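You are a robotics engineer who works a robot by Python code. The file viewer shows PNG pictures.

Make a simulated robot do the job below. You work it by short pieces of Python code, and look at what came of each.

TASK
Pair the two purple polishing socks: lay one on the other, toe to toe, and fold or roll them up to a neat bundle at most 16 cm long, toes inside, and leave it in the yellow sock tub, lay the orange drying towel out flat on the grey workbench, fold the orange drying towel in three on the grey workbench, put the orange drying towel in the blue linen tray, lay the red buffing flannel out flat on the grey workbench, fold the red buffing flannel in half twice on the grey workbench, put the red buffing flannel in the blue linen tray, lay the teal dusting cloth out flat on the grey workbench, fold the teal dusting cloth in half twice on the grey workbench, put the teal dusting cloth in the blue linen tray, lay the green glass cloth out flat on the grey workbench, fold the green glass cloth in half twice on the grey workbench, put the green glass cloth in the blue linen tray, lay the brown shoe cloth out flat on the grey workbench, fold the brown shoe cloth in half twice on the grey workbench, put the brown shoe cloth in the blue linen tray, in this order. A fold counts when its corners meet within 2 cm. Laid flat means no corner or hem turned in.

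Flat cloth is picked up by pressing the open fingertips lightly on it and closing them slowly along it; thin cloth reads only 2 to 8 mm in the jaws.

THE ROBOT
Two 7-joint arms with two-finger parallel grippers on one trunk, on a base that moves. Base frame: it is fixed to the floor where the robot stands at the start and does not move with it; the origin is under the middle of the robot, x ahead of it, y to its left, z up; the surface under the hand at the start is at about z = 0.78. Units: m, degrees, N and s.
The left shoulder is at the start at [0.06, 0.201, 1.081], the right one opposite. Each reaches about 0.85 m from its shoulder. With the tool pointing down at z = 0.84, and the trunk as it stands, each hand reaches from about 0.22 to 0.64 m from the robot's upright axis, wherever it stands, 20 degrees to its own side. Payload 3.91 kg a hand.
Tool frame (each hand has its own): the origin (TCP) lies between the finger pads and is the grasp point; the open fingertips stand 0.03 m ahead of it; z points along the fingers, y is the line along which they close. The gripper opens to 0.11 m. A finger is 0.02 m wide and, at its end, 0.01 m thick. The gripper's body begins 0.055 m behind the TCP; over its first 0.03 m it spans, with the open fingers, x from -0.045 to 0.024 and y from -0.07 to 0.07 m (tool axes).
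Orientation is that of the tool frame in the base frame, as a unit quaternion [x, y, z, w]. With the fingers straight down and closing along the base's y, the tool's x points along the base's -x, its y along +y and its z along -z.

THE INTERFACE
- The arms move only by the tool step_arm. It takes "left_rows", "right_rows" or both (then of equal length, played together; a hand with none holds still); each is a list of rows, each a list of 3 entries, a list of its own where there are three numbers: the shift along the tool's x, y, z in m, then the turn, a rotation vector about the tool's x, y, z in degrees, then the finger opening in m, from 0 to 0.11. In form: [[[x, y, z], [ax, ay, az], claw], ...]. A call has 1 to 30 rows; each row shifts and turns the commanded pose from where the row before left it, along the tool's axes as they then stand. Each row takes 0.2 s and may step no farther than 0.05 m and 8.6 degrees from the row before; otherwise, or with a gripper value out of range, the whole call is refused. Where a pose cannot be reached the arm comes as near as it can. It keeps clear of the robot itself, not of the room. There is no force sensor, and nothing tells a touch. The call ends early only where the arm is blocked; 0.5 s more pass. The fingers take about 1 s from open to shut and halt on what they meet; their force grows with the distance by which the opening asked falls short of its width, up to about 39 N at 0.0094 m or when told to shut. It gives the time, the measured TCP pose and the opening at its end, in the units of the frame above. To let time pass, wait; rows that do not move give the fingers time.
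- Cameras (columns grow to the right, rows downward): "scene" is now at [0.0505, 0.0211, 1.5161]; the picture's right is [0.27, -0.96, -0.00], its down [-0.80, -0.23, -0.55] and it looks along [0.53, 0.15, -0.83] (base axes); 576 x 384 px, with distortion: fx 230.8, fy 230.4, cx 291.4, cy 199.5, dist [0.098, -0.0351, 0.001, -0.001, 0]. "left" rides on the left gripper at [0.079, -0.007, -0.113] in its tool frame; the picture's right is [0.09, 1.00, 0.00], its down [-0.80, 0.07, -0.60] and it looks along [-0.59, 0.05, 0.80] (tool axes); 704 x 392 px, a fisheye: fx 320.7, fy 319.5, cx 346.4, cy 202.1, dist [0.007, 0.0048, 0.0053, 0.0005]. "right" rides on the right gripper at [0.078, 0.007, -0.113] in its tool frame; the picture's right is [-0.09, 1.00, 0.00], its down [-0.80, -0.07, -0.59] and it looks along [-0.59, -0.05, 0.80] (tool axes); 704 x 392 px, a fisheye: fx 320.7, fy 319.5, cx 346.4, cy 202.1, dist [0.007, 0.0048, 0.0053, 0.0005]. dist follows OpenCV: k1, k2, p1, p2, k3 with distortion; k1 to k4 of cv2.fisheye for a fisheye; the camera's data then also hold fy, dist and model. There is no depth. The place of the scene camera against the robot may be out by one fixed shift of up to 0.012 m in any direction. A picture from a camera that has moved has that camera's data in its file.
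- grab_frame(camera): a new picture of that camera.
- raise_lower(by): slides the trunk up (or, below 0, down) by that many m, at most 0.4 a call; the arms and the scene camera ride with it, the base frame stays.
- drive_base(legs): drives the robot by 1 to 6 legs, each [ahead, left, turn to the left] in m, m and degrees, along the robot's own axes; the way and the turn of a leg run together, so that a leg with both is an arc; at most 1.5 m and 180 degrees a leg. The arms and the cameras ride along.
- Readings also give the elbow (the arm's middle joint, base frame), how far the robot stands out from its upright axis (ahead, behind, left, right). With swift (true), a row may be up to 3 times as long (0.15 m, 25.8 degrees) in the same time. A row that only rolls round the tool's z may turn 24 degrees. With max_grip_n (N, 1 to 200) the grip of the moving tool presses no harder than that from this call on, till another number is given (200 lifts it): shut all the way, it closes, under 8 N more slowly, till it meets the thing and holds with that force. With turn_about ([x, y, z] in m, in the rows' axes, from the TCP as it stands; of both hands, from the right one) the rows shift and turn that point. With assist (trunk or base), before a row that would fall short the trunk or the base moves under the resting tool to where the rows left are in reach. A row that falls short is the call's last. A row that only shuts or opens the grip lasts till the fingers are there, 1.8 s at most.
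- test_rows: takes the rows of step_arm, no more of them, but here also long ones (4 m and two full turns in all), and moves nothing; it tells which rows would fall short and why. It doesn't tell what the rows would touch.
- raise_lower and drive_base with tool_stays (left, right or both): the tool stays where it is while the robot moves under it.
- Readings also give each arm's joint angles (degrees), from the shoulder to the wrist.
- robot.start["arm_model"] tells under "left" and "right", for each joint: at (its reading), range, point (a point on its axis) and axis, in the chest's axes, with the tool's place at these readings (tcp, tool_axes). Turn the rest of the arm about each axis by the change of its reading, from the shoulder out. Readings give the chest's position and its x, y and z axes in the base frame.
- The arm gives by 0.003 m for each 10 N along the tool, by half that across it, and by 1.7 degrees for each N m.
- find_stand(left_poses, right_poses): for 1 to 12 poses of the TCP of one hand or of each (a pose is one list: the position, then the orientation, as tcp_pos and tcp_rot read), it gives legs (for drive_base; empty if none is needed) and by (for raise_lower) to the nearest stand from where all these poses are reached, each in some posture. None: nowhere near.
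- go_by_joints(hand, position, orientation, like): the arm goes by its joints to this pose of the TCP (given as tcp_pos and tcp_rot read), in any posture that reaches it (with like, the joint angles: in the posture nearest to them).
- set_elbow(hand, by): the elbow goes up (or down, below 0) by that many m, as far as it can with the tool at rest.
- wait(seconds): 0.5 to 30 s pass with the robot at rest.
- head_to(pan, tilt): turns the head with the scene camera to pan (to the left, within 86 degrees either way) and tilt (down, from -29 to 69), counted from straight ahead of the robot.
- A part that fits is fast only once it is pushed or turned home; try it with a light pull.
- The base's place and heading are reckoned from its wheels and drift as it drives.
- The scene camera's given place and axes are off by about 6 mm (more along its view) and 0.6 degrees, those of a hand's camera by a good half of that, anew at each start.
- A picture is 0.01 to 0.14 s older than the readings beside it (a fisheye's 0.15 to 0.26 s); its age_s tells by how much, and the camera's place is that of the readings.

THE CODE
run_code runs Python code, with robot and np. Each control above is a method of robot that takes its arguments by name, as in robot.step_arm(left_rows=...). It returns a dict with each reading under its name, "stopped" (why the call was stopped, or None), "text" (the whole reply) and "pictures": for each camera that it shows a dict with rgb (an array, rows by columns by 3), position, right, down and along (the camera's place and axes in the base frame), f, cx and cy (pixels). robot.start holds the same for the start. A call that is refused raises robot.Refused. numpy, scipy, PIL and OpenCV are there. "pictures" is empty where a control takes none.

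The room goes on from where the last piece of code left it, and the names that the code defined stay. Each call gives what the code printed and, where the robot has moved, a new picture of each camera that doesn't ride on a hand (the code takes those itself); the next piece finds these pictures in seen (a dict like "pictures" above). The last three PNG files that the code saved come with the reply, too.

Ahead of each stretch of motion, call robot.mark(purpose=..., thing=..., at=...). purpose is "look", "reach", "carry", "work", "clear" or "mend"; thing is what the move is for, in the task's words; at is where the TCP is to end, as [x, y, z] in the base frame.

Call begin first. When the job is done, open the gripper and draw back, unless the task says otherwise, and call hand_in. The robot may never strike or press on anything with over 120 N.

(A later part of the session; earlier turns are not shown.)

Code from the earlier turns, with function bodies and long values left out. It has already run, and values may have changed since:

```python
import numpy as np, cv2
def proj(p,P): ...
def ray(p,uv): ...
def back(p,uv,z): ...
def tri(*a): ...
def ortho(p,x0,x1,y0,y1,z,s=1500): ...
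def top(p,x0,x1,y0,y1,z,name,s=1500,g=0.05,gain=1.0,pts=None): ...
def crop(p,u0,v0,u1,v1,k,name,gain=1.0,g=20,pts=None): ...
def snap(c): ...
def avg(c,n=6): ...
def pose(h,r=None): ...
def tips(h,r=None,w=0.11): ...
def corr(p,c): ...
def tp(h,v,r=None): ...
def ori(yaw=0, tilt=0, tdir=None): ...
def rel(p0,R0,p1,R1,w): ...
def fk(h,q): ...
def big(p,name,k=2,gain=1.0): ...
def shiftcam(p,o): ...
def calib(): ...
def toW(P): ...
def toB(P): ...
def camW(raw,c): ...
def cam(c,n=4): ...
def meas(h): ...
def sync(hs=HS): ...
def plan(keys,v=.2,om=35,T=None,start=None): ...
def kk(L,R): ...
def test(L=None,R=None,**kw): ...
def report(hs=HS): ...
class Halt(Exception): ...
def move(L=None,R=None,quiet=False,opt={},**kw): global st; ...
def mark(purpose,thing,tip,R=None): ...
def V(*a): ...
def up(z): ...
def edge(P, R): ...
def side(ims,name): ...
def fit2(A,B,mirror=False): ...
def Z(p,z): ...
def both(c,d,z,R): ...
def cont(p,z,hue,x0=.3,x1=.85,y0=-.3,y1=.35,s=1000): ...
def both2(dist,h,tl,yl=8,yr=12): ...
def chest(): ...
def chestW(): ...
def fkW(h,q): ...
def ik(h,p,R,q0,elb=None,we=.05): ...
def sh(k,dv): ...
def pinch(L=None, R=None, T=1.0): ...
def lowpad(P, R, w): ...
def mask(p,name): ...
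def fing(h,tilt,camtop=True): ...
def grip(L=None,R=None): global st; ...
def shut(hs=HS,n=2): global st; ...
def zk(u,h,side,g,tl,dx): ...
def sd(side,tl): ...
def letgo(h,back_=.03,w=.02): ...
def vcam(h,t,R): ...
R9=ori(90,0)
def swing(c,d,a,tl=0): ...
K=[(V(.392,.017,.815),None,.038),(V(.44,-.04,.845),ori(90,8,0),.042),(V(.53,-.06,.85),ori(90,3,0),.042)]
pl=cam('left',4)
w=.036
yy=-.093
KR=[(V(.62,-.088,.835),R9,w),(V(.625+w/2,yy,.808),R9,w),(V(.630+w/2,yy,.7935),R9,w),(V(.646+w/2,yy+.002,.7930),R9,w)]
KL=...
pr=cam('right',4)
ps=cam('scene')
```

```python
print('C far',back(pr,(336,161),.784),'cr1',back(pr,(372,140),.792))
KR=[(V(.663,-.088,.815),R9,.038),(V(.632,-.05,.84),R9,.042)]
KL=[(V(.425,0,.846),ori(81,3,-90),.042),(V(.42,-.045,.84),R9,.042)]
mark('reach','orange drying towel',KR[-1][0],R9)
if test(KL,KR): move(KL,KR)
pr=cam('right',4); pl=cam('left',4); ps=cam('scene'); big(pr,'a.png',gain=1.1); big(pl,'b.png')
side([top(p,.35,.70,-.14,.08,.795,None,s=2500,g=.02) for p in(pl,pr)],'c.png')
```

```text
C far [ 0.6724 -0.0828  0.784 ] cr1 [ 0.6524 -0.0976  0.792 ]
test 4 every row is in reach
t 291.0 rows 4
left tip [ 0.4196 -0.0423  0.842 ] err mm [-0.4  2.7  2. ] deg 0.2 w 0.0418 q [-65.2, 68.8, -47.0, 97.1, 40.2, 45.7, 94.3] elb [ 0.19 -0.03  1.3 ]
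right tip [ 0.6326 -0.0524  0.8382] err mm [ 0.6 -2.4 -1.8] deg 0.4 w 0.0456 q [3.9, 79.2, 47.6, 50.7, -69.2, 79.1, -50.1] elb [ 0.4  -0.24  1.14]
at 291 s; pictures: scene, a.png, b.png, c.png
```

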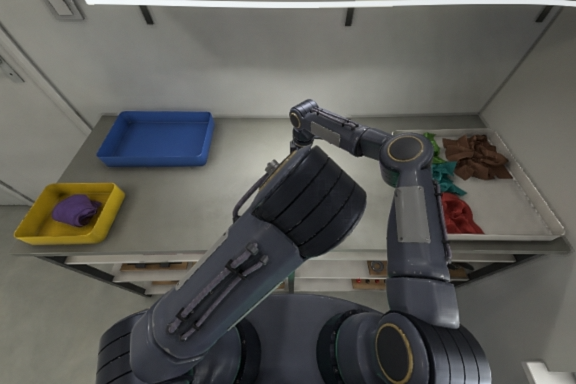

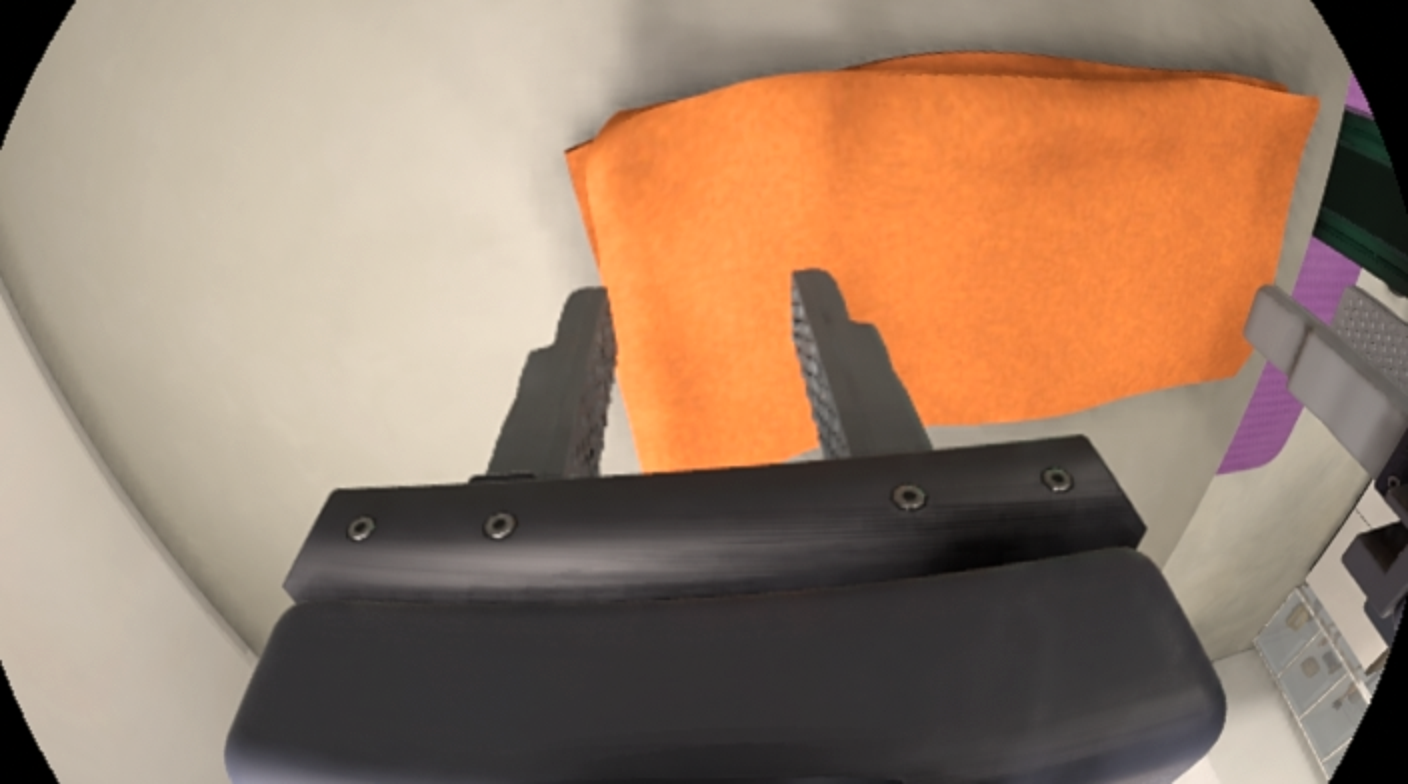

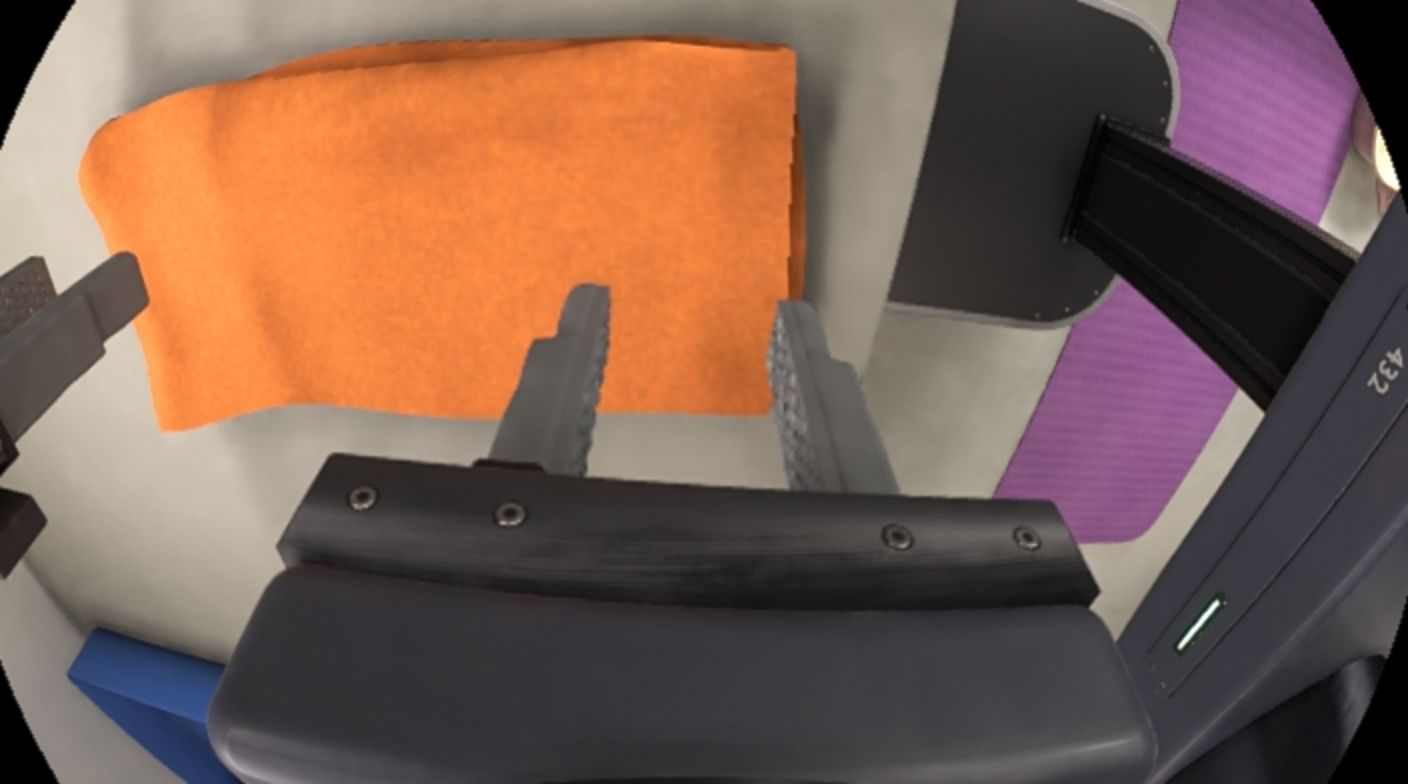

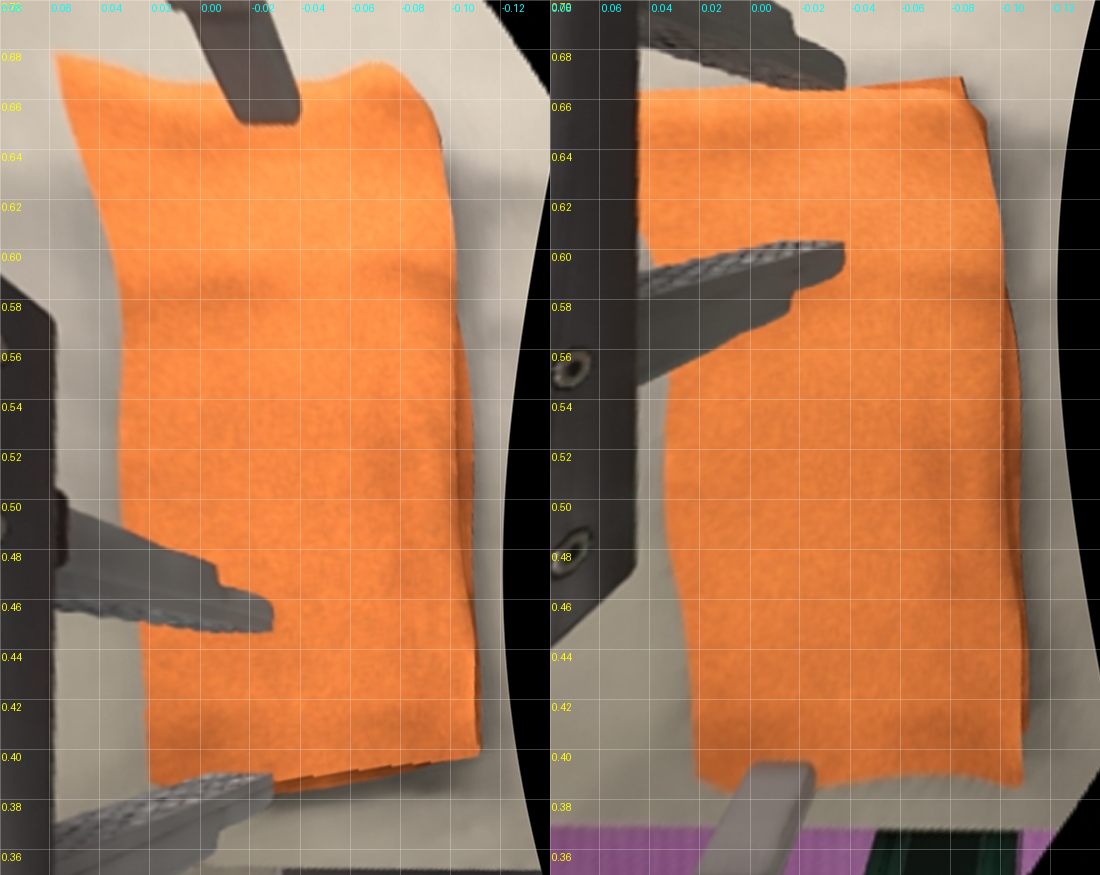

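```python
Rp=ori(93,0); u=V(np.cos(np.radians(3)),np.sin(np.radians(3)),0)
gR=V(.626,-.042,.7865); gL=V(.428,-.0525,.7855); w=.044
mark('reach','orange drying towel',gR,Rp)
move([(Z(gL,.812),Rp,w),(gL,Rp,w)],[(Z(gR,.812),Rp,w),(gR,Rp,w)],v=[.1,.06])
move([(gL+u*.016,Rp,.012),(gL+u*.017,Rp,0)],[(gR-u*.016,Rp,.012),(gR-u*.017,Rp,0)],T=[1.0,.4])
pr=cam('right',3); pl=cam('left',3); big(pr,'a.png',gain=1.1); big(pl,'b.png')
```

```text
t 292.6 rows 5
left tip [ 0.4264 -0.0521  0.7897] err mm [-1.6  0.4  4.2] deg 0.1 w 0.0442 q [-62.0, 75.8, -44.2, 93.5, 44.4, 42.0, 95.7] elb [ 0.22 -0.04  1.26]
right tip [ 0.6257 -0.0428  0.7908] err mm [-0.3 -0.8  4.3] deg 0.4 w 0.0428 q [4.2, 83.4, 45.5, 50.7, -70.3, 74.8, -52.2] elb [ 0.4  -0.23  1.11]
t 296.3 rows 9
left tip [ 0.4432 -0.0512  0.79  ] err mm [-1.8  0.4  4.5] deg 0.1 w 0.0042 q [-60.0, 76.7, -44.7, 90.2, 43.5, 43.6, 96.0] elb [ 0.23 -0.04  1.25]
right tip [ 0.6091 -0.0435  0.7894] err mm [ 0.1 -0.6  2.9] deg 0.5 w 0.0045 q [6.1, 80.8, 44.8, 58.3, -70.8, 72.1, -47.8] elb [ 0.39 -0.25  1.12]
at 296 s; pictures: scene, a.png, b.png
```

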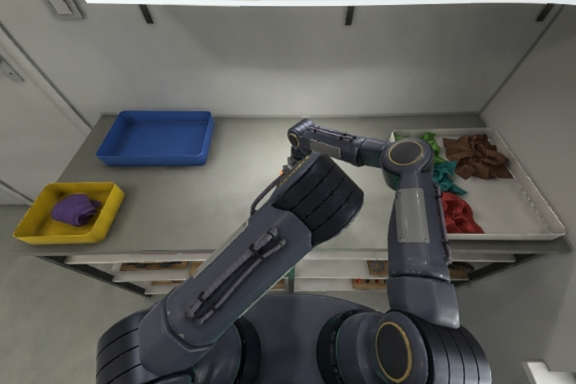

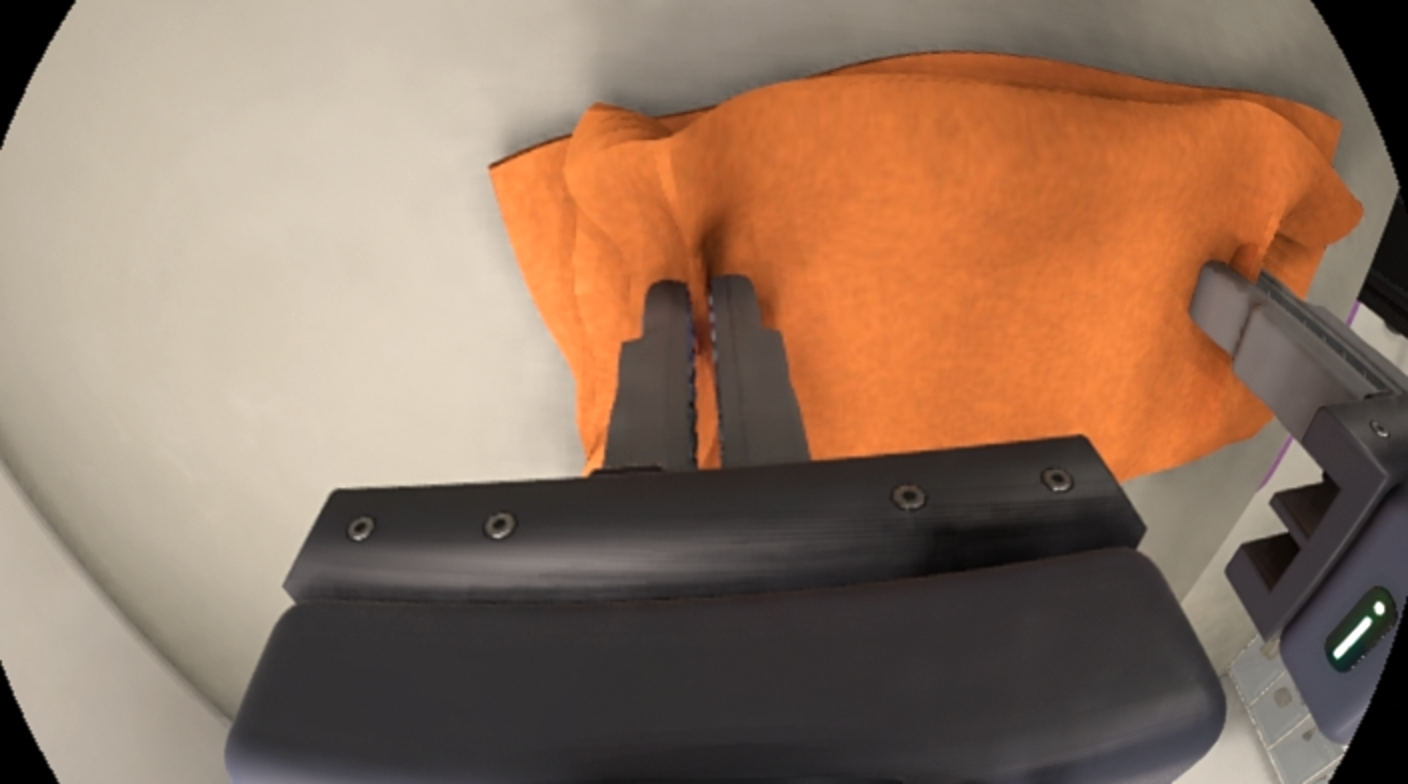

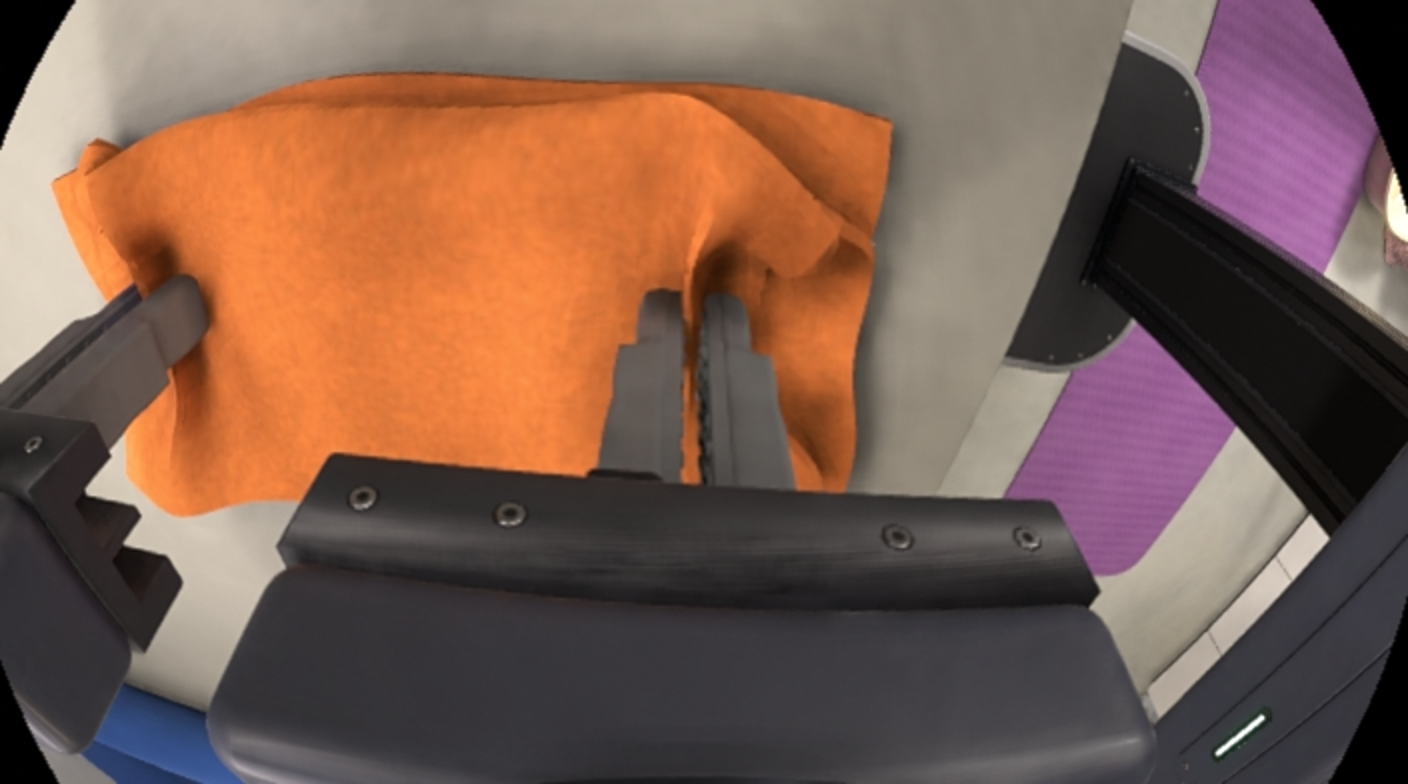

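```python
mark('mend','orange drying towel',gR,Rp)
move([(gL+u*.0155,Rp,.012),(gL,Rp,.044),(Z(gL,.80),Rp,.044),(Z(gL,.835),Rp,.044)],[(gR-u*.0155,Rp,.012),(gR+u*.001,Rp,.046),(Z(gR+u*.001,.80),Rp,.046),(Z(gR,.835),Rp,.046)],T=[.3,1.0,.4,.3])
pr=cam('right',3); pl=cam('left',3); big(pr,'a.png',gain=1.1); big(pl,'b.png')
side([top(p,.35,.70,-.14,.08,.795,None,s=2500,g=.02) for p in(pl,pr)],'c.png')
```

```text
t 299.6 rows 12
left tip [ 0.4268 -0.0515  0.8368] err mm [-1.2  1.   1.8] deg 0.3 w 0.0436 q [-65.1, 70.2, -47.5, 94.7, 40.9, 46.8, 97.8] elb [ 0.2  -0.03  1.29]
right tip [ 0.6239 -0.0425  0.8342] err mm [-2.1 -0.5 -0.8] deg 0.4 w 0.0454 q [3.5, 78.5, 47.1, 53.3, -68.9, 78.2, -51.0] elb [ 0.39 -0.24  1.13]
at 300 s; pictures: scene, a.png, b.png, c.png
```

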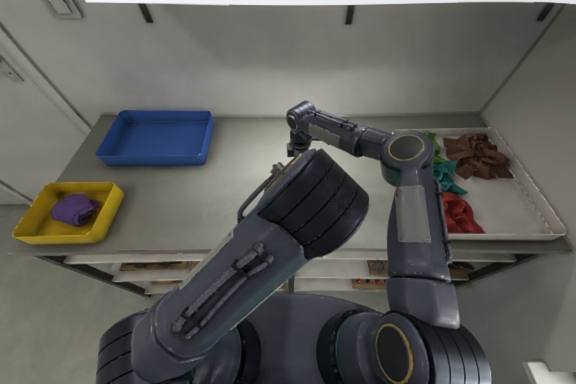

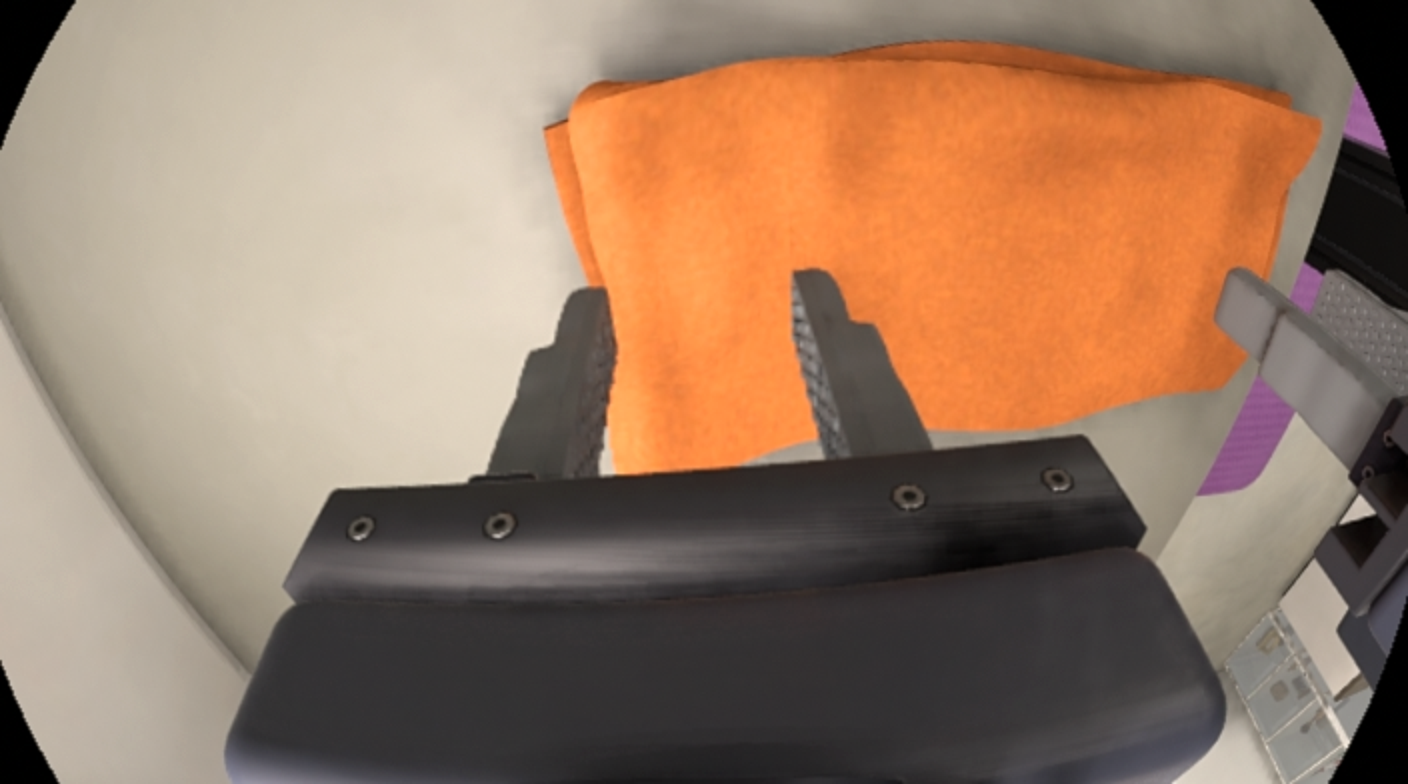

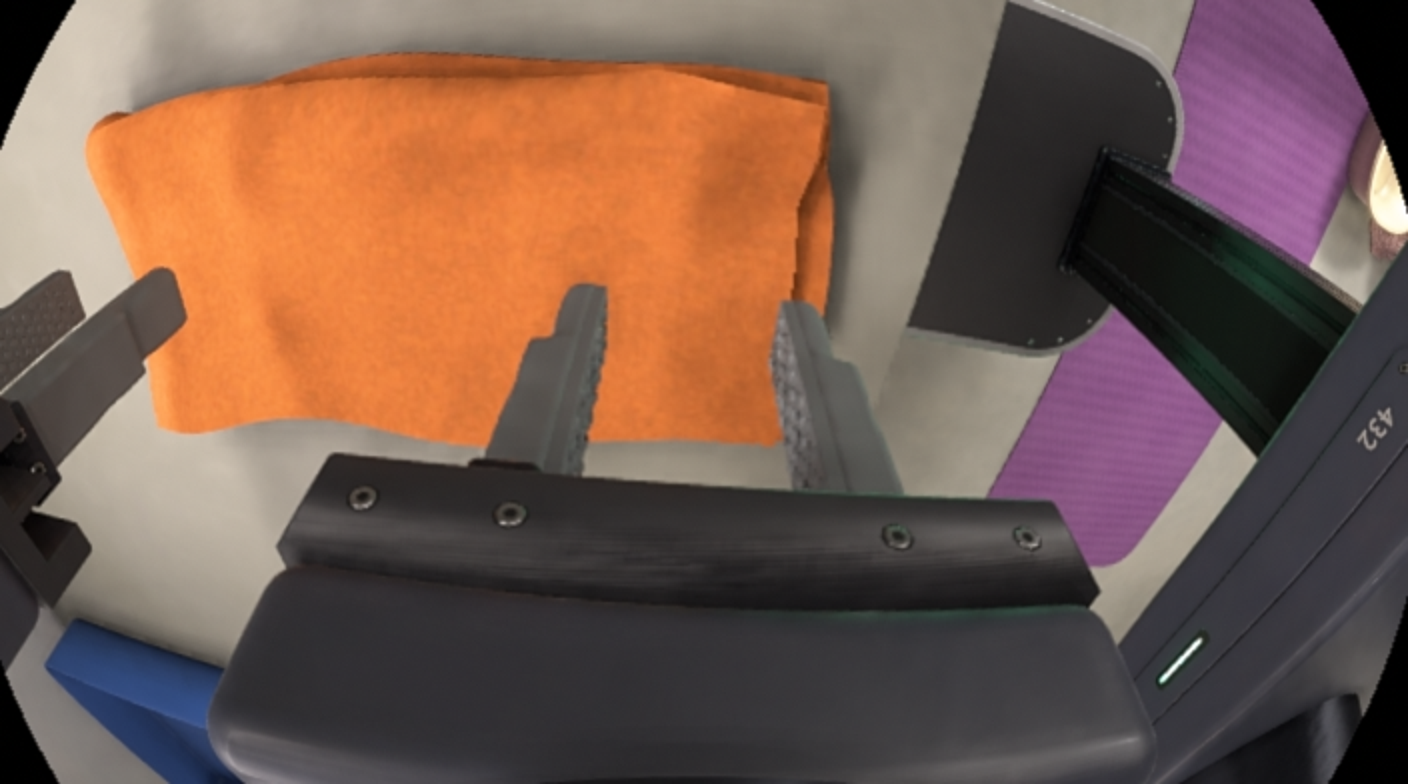

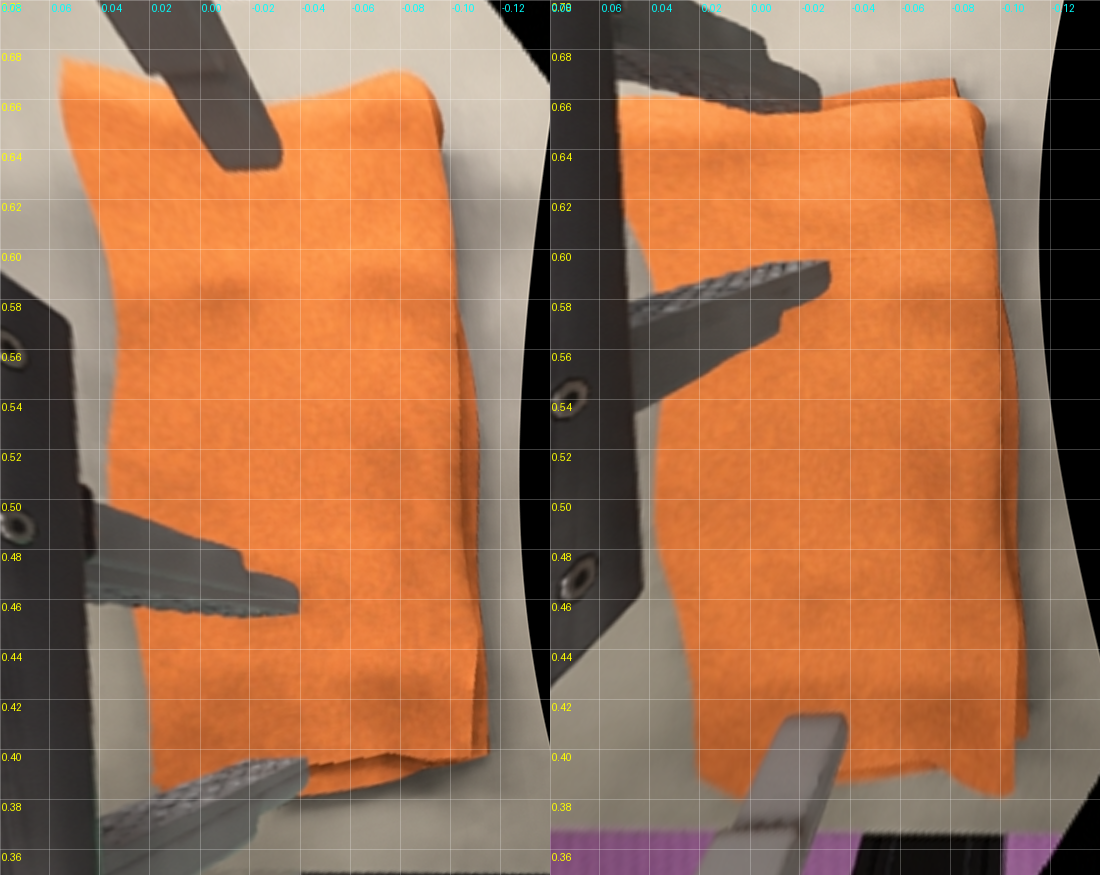

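```python
Rf=ori(4,13,-86)
KL=[(V(.45,.09,.86),ori(58,3,-90),.042),(V(.555,.11,.86),ori(25,8,-90),.04),(V(.622,.045,.835),Rf,.04)]
KR=[(V(.57,-.085,.85),ori(65,0),.042),(V(.46,-.07,.85),ori(30,5,-90),.04),(V(.412,.025,.835),Rf,.04)]
mark('reach','orange drying towel',KL[-1][0],Rf)
if test(KL,KR,om=38): move(KL,KR,om=38)
pr=cam('right',4); pl=cam('left',4); ps=cam('scene'); big(pr,'a.png',gain=1.1); big(pl,'b.png')
side([top(p,.35,.70,-.14,.08,.787,None,s=2500,g=.02) for p in(pl,pr)],'c.png')
```

```text
test 15 every row is in reach
t 303.2 rows 15
left tip [0.6226 0.0454 0.8362] err mm [0.6 0.4 1.2] deg 0.4 w 0.0397 q [-20.3, 68.3, -23.1, 60.1, 17.6, 54.9, 4.5] elb [0.36 0.14 1.23]
right tip [0.4103 0.0242 0.8345] err mm [-1.7 -0.8 -0.5] deg 0.2 w 0.0405 q [-13.0, 66.4, 34.0, 94.4, -64.4, 70.7, 78.7] elb [ 0.36 -0.18  1.23]
at 303 s; pictures: scene, a.png, b.png, c.png
```

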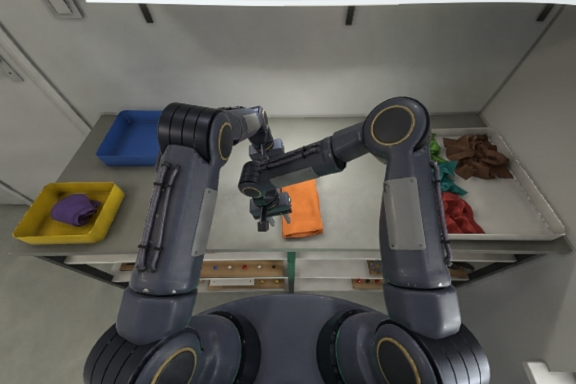

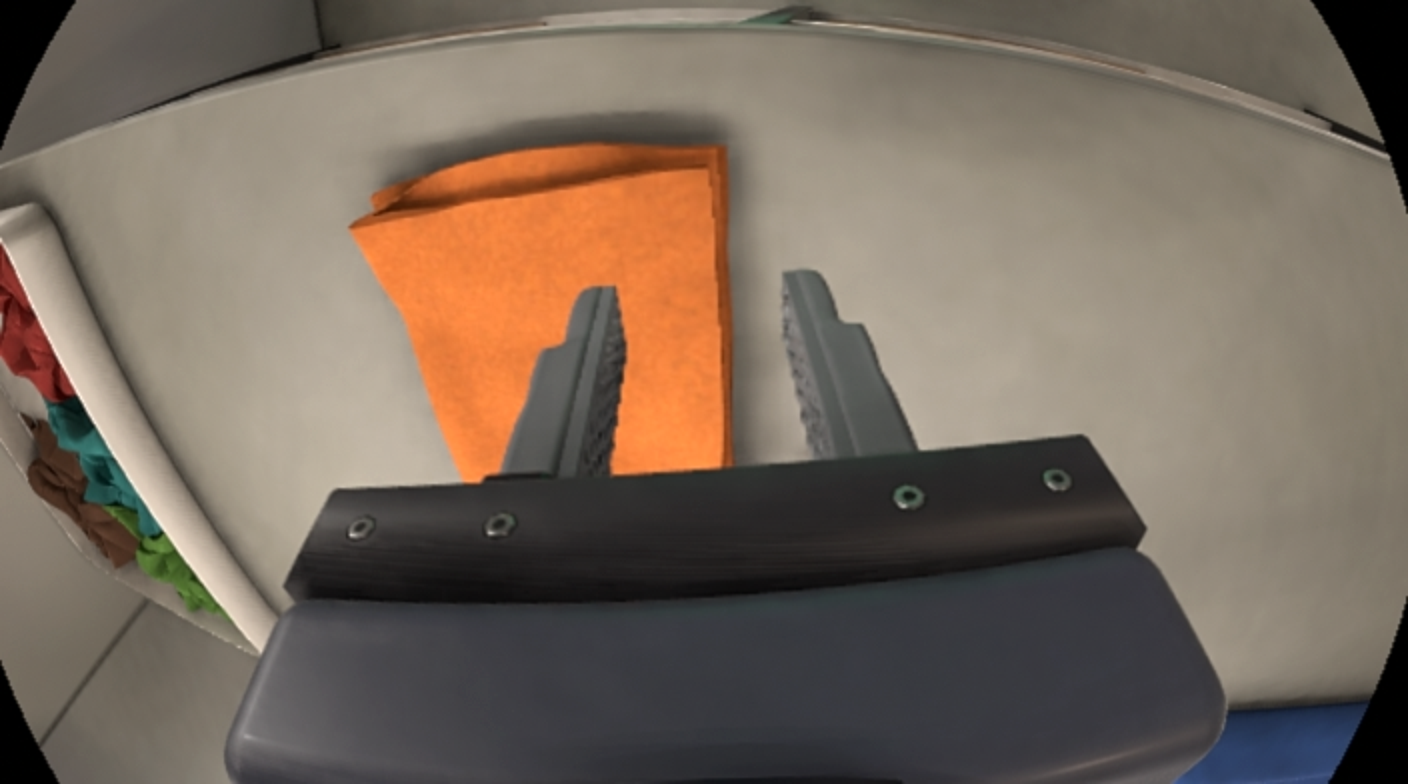

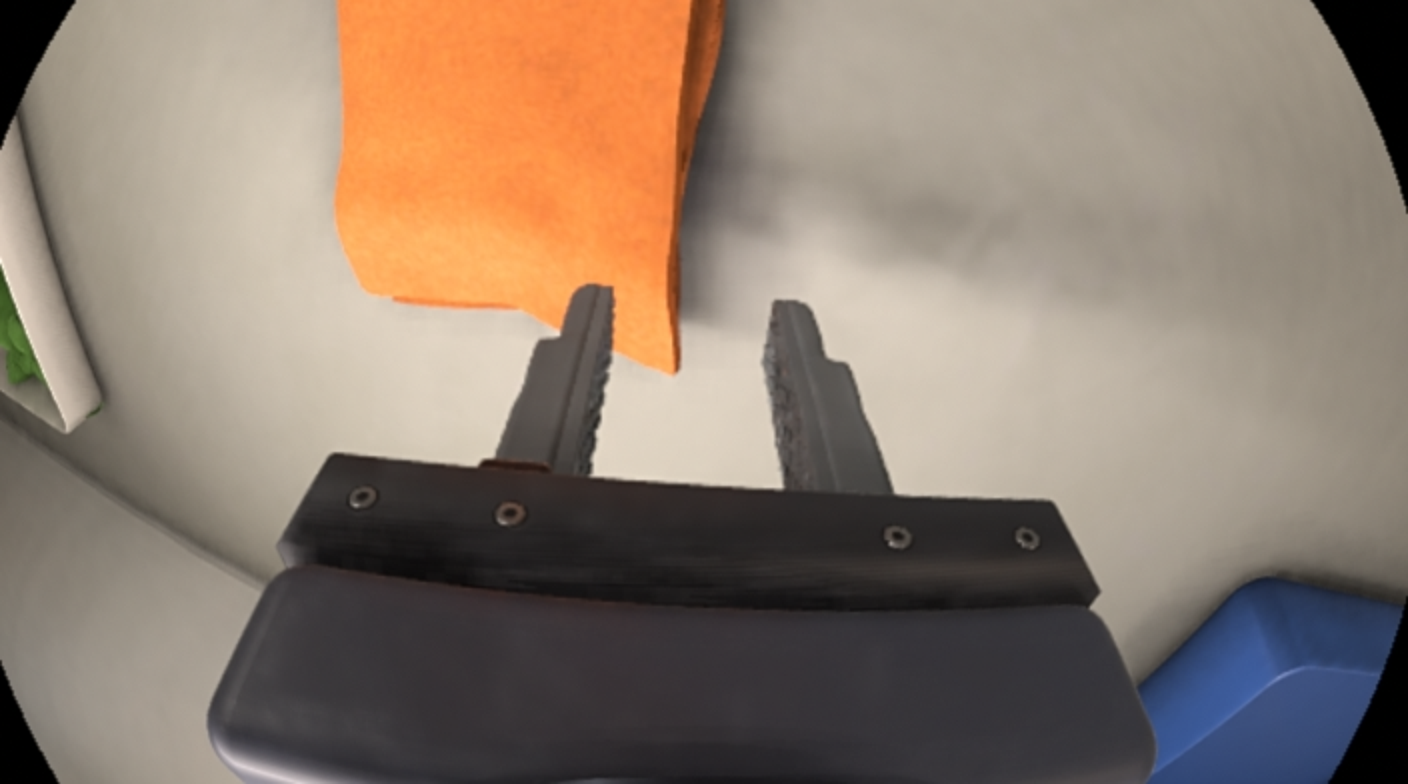

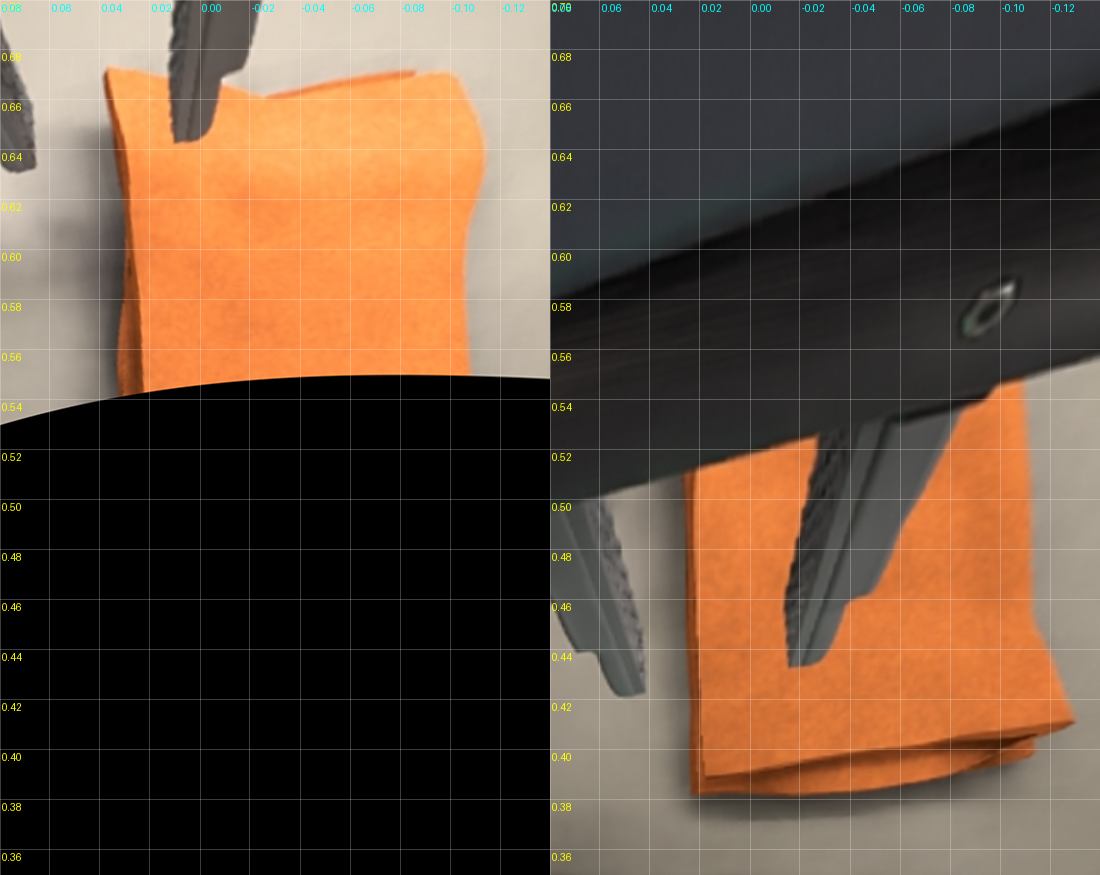

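```python
def dirv(a): return V(np.cos(np.radians(a)),np.sin(np.radians(a)),0)
def fence(P,yaw,hdg,w,t,wc=None):
    # P: pad edge of the inner (upper) finger; fingers lean by t toward hdg
    return (np.array(P,float)+w/2*(-dirv(hdg)*np.cos(np.radians(t))-up(np.sin(np.radians(t)))),ori(yaw,t,hdg),w if wc is None else wc)
PL=V(.622,-.005,.7865); PR=V(.414,-.013,.7875)
def seq(P): return [fence(P+up(.022),3,-87,.054,10),fence(P,3,-87,.054,9)],[fence(P,3,-87,.038,12),fence(P,3,-87,.024,17),fence(P,3,-87,.014,22,.010),fence(P,3,-87,.013,23,0)]
aL,bL=seq(PL); aR,bR=seq(PR)
mark('reach','orange drying towel',bL[-1][0],bL[-1][1])
if test(aL+bL,aR+bR):
    move(aL,aR,v=[.1,.06]); move(bL,bR,T=[.4,.4,.4,.3])
pr=cam('right',3); pl=cam('left',3); big(pr,'a.png',gain=1.1); big(pl,'b.png')
```

```text
test 8 every row is in reach
t 304.7 rows 5
left tip [0.6197 0.0205 0.7867] err mm [-0.9 -1.2  4.4] deg 0.2 w 0.0539 q [-22.3, 76.3, -24.2, 55.6, 16.2, 53.0, 8.5] elb [0.37 0.11 1.2 ]
right tip [0.4123 0.0141 0.7856] err mm [-0.3  0.5  2.3] deg 0.2 w 0.0532 q [-8.3, 69.9, 31.7, 96.8, -69.9, 62.2, 80.5] elb [ 0.38 -0.2   1.21]
t 306.7 rows 9
left tip [0.6204 0.0023 0.7874] err mm [-1.3  1.3  3.5] deg 0.6 w 0.0085 q [-14.4, 74.0, -14.4, 58.1, 22.4, 49.2, -1.5] elb [0.38 0.16 1.19]
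right tip [ 0.4143 -0.0061  0.7868] err mm [0.6 0.9 1.8] deg 0.2 w 0.0081 q [-14.8, 73.6, 28.0, 91.3, -69.0, 74.0, 81.7] elb [ 0.38 -0.15  1.2 ]
at 307 s; pictures: scene, a.png, b.png
```

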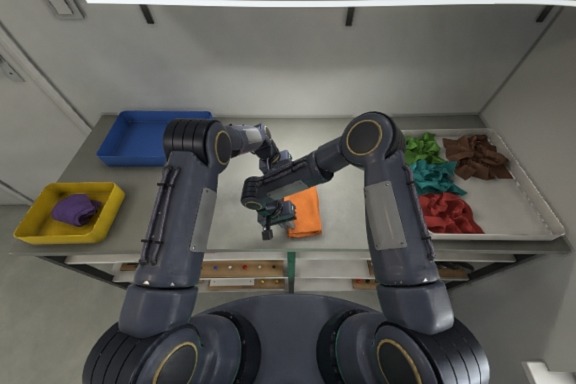

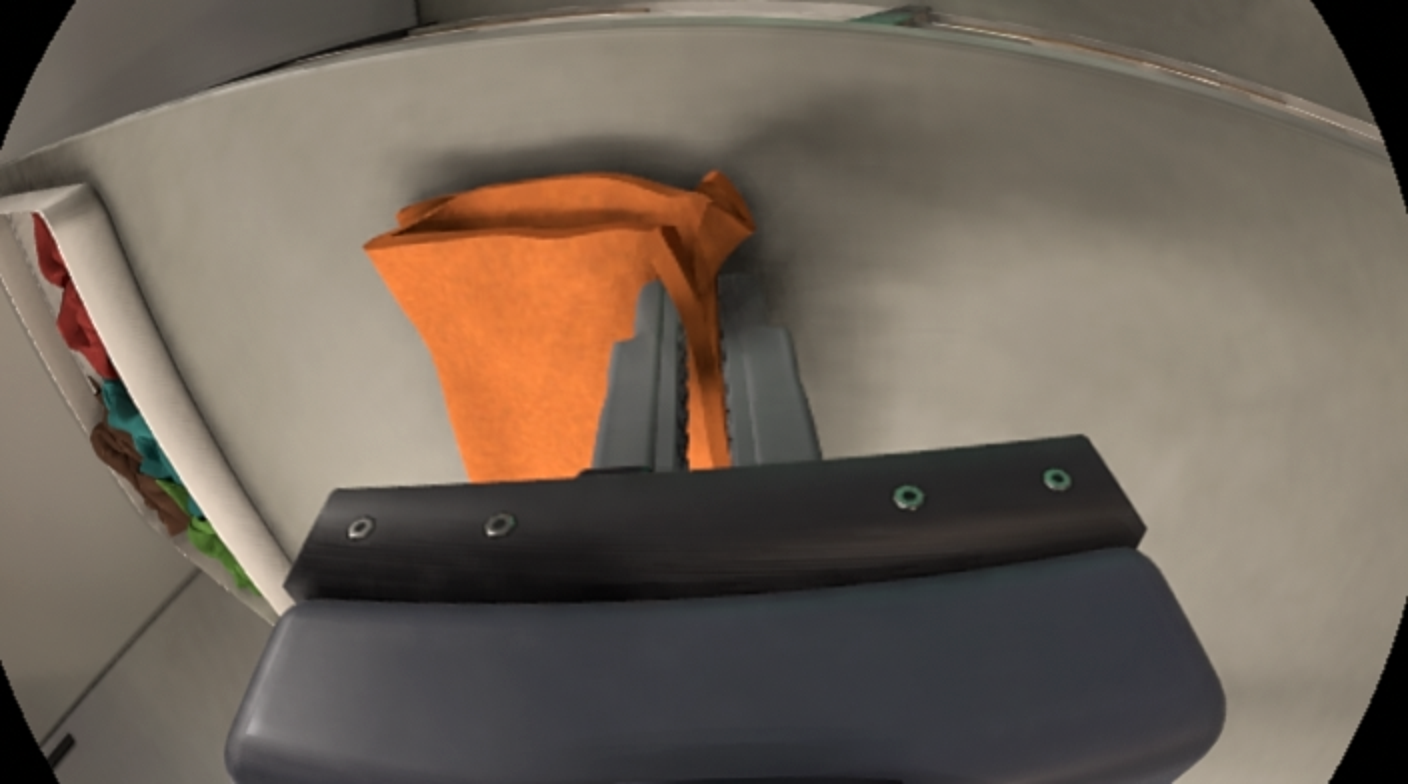

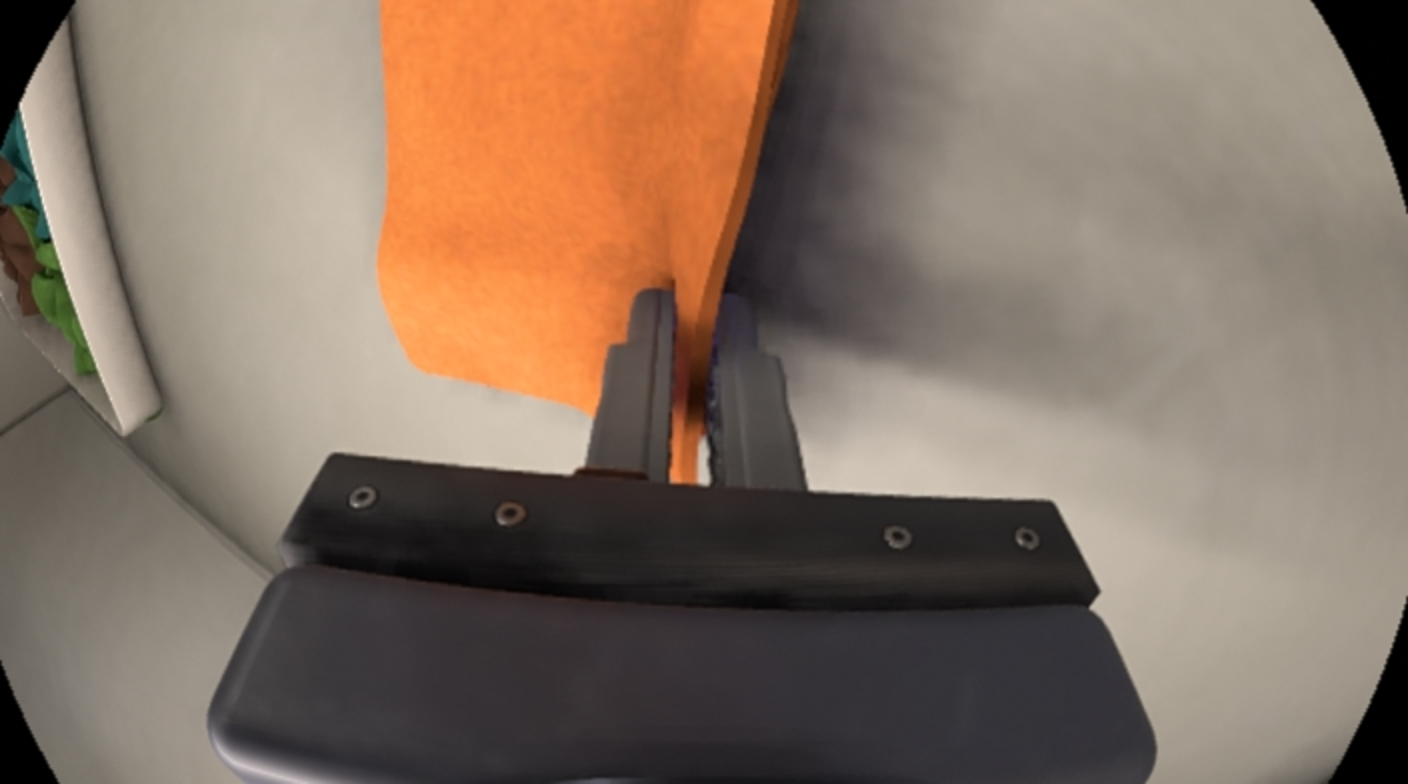

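```python
def bar(c,d,a,t):
    # a: direction from right hand to left hand; fingers lean toward a-90
    R=ori(a+.7,t,a-89.3); return (c+dirv(a)*d/2,R),(c-dirv(a)*d/2,R)
d=.207
S=[bar(V(.518,-.010,.825),d,2.3,24),bar(V(.52,-.025,.885),d,8,25),bar(V(.535,-.02,.92),d,35,28),bar(V(.55,-.005,.935),d,65,32),bar(V(.57,0,.94),d,90,35)]
S2=[bar(V(.83,0,.90),d,90,42),bar(V(.755,0,.793),d,90,24)]
mark('carry','orange drying towel',S[-1][0][0],S[-1][0][1])
if test([s[0] for s in S+S2],[s[1] for s in S+S2]):
    move([s[0] for s in S[:2]],[s[1] for s in S[:2]],v=.1)
pr=cam('right',3); pl=cam('left',3); big(pr,'a.png',gain=1.1); big(pl,'b.png')
```

```text
test 32 every row is in reach
t 308.6 rows 7
left tip [ 0.6209 -0.0122  0.8874] err mm [-1.6 -1.6  2.4] deg 0.5 w 0.0076 q [-20.5, 63.2, -17.4, 63.1, 24.7, 52.8, 6.1] elb [0.35 0.15 1.26]
right tip [ 0.4187 -0.0385  0.8838] err mm [ 1.2  0.9 -1.2] deg 0.1 w 0.0081 q [-13.1, 59.4, 32.7, 98.3, -64.6, 81.0, 72.6] elb [ 0.35 -0.2   1.26]
at 309 s; pictures: scene, a.png, b.png
```

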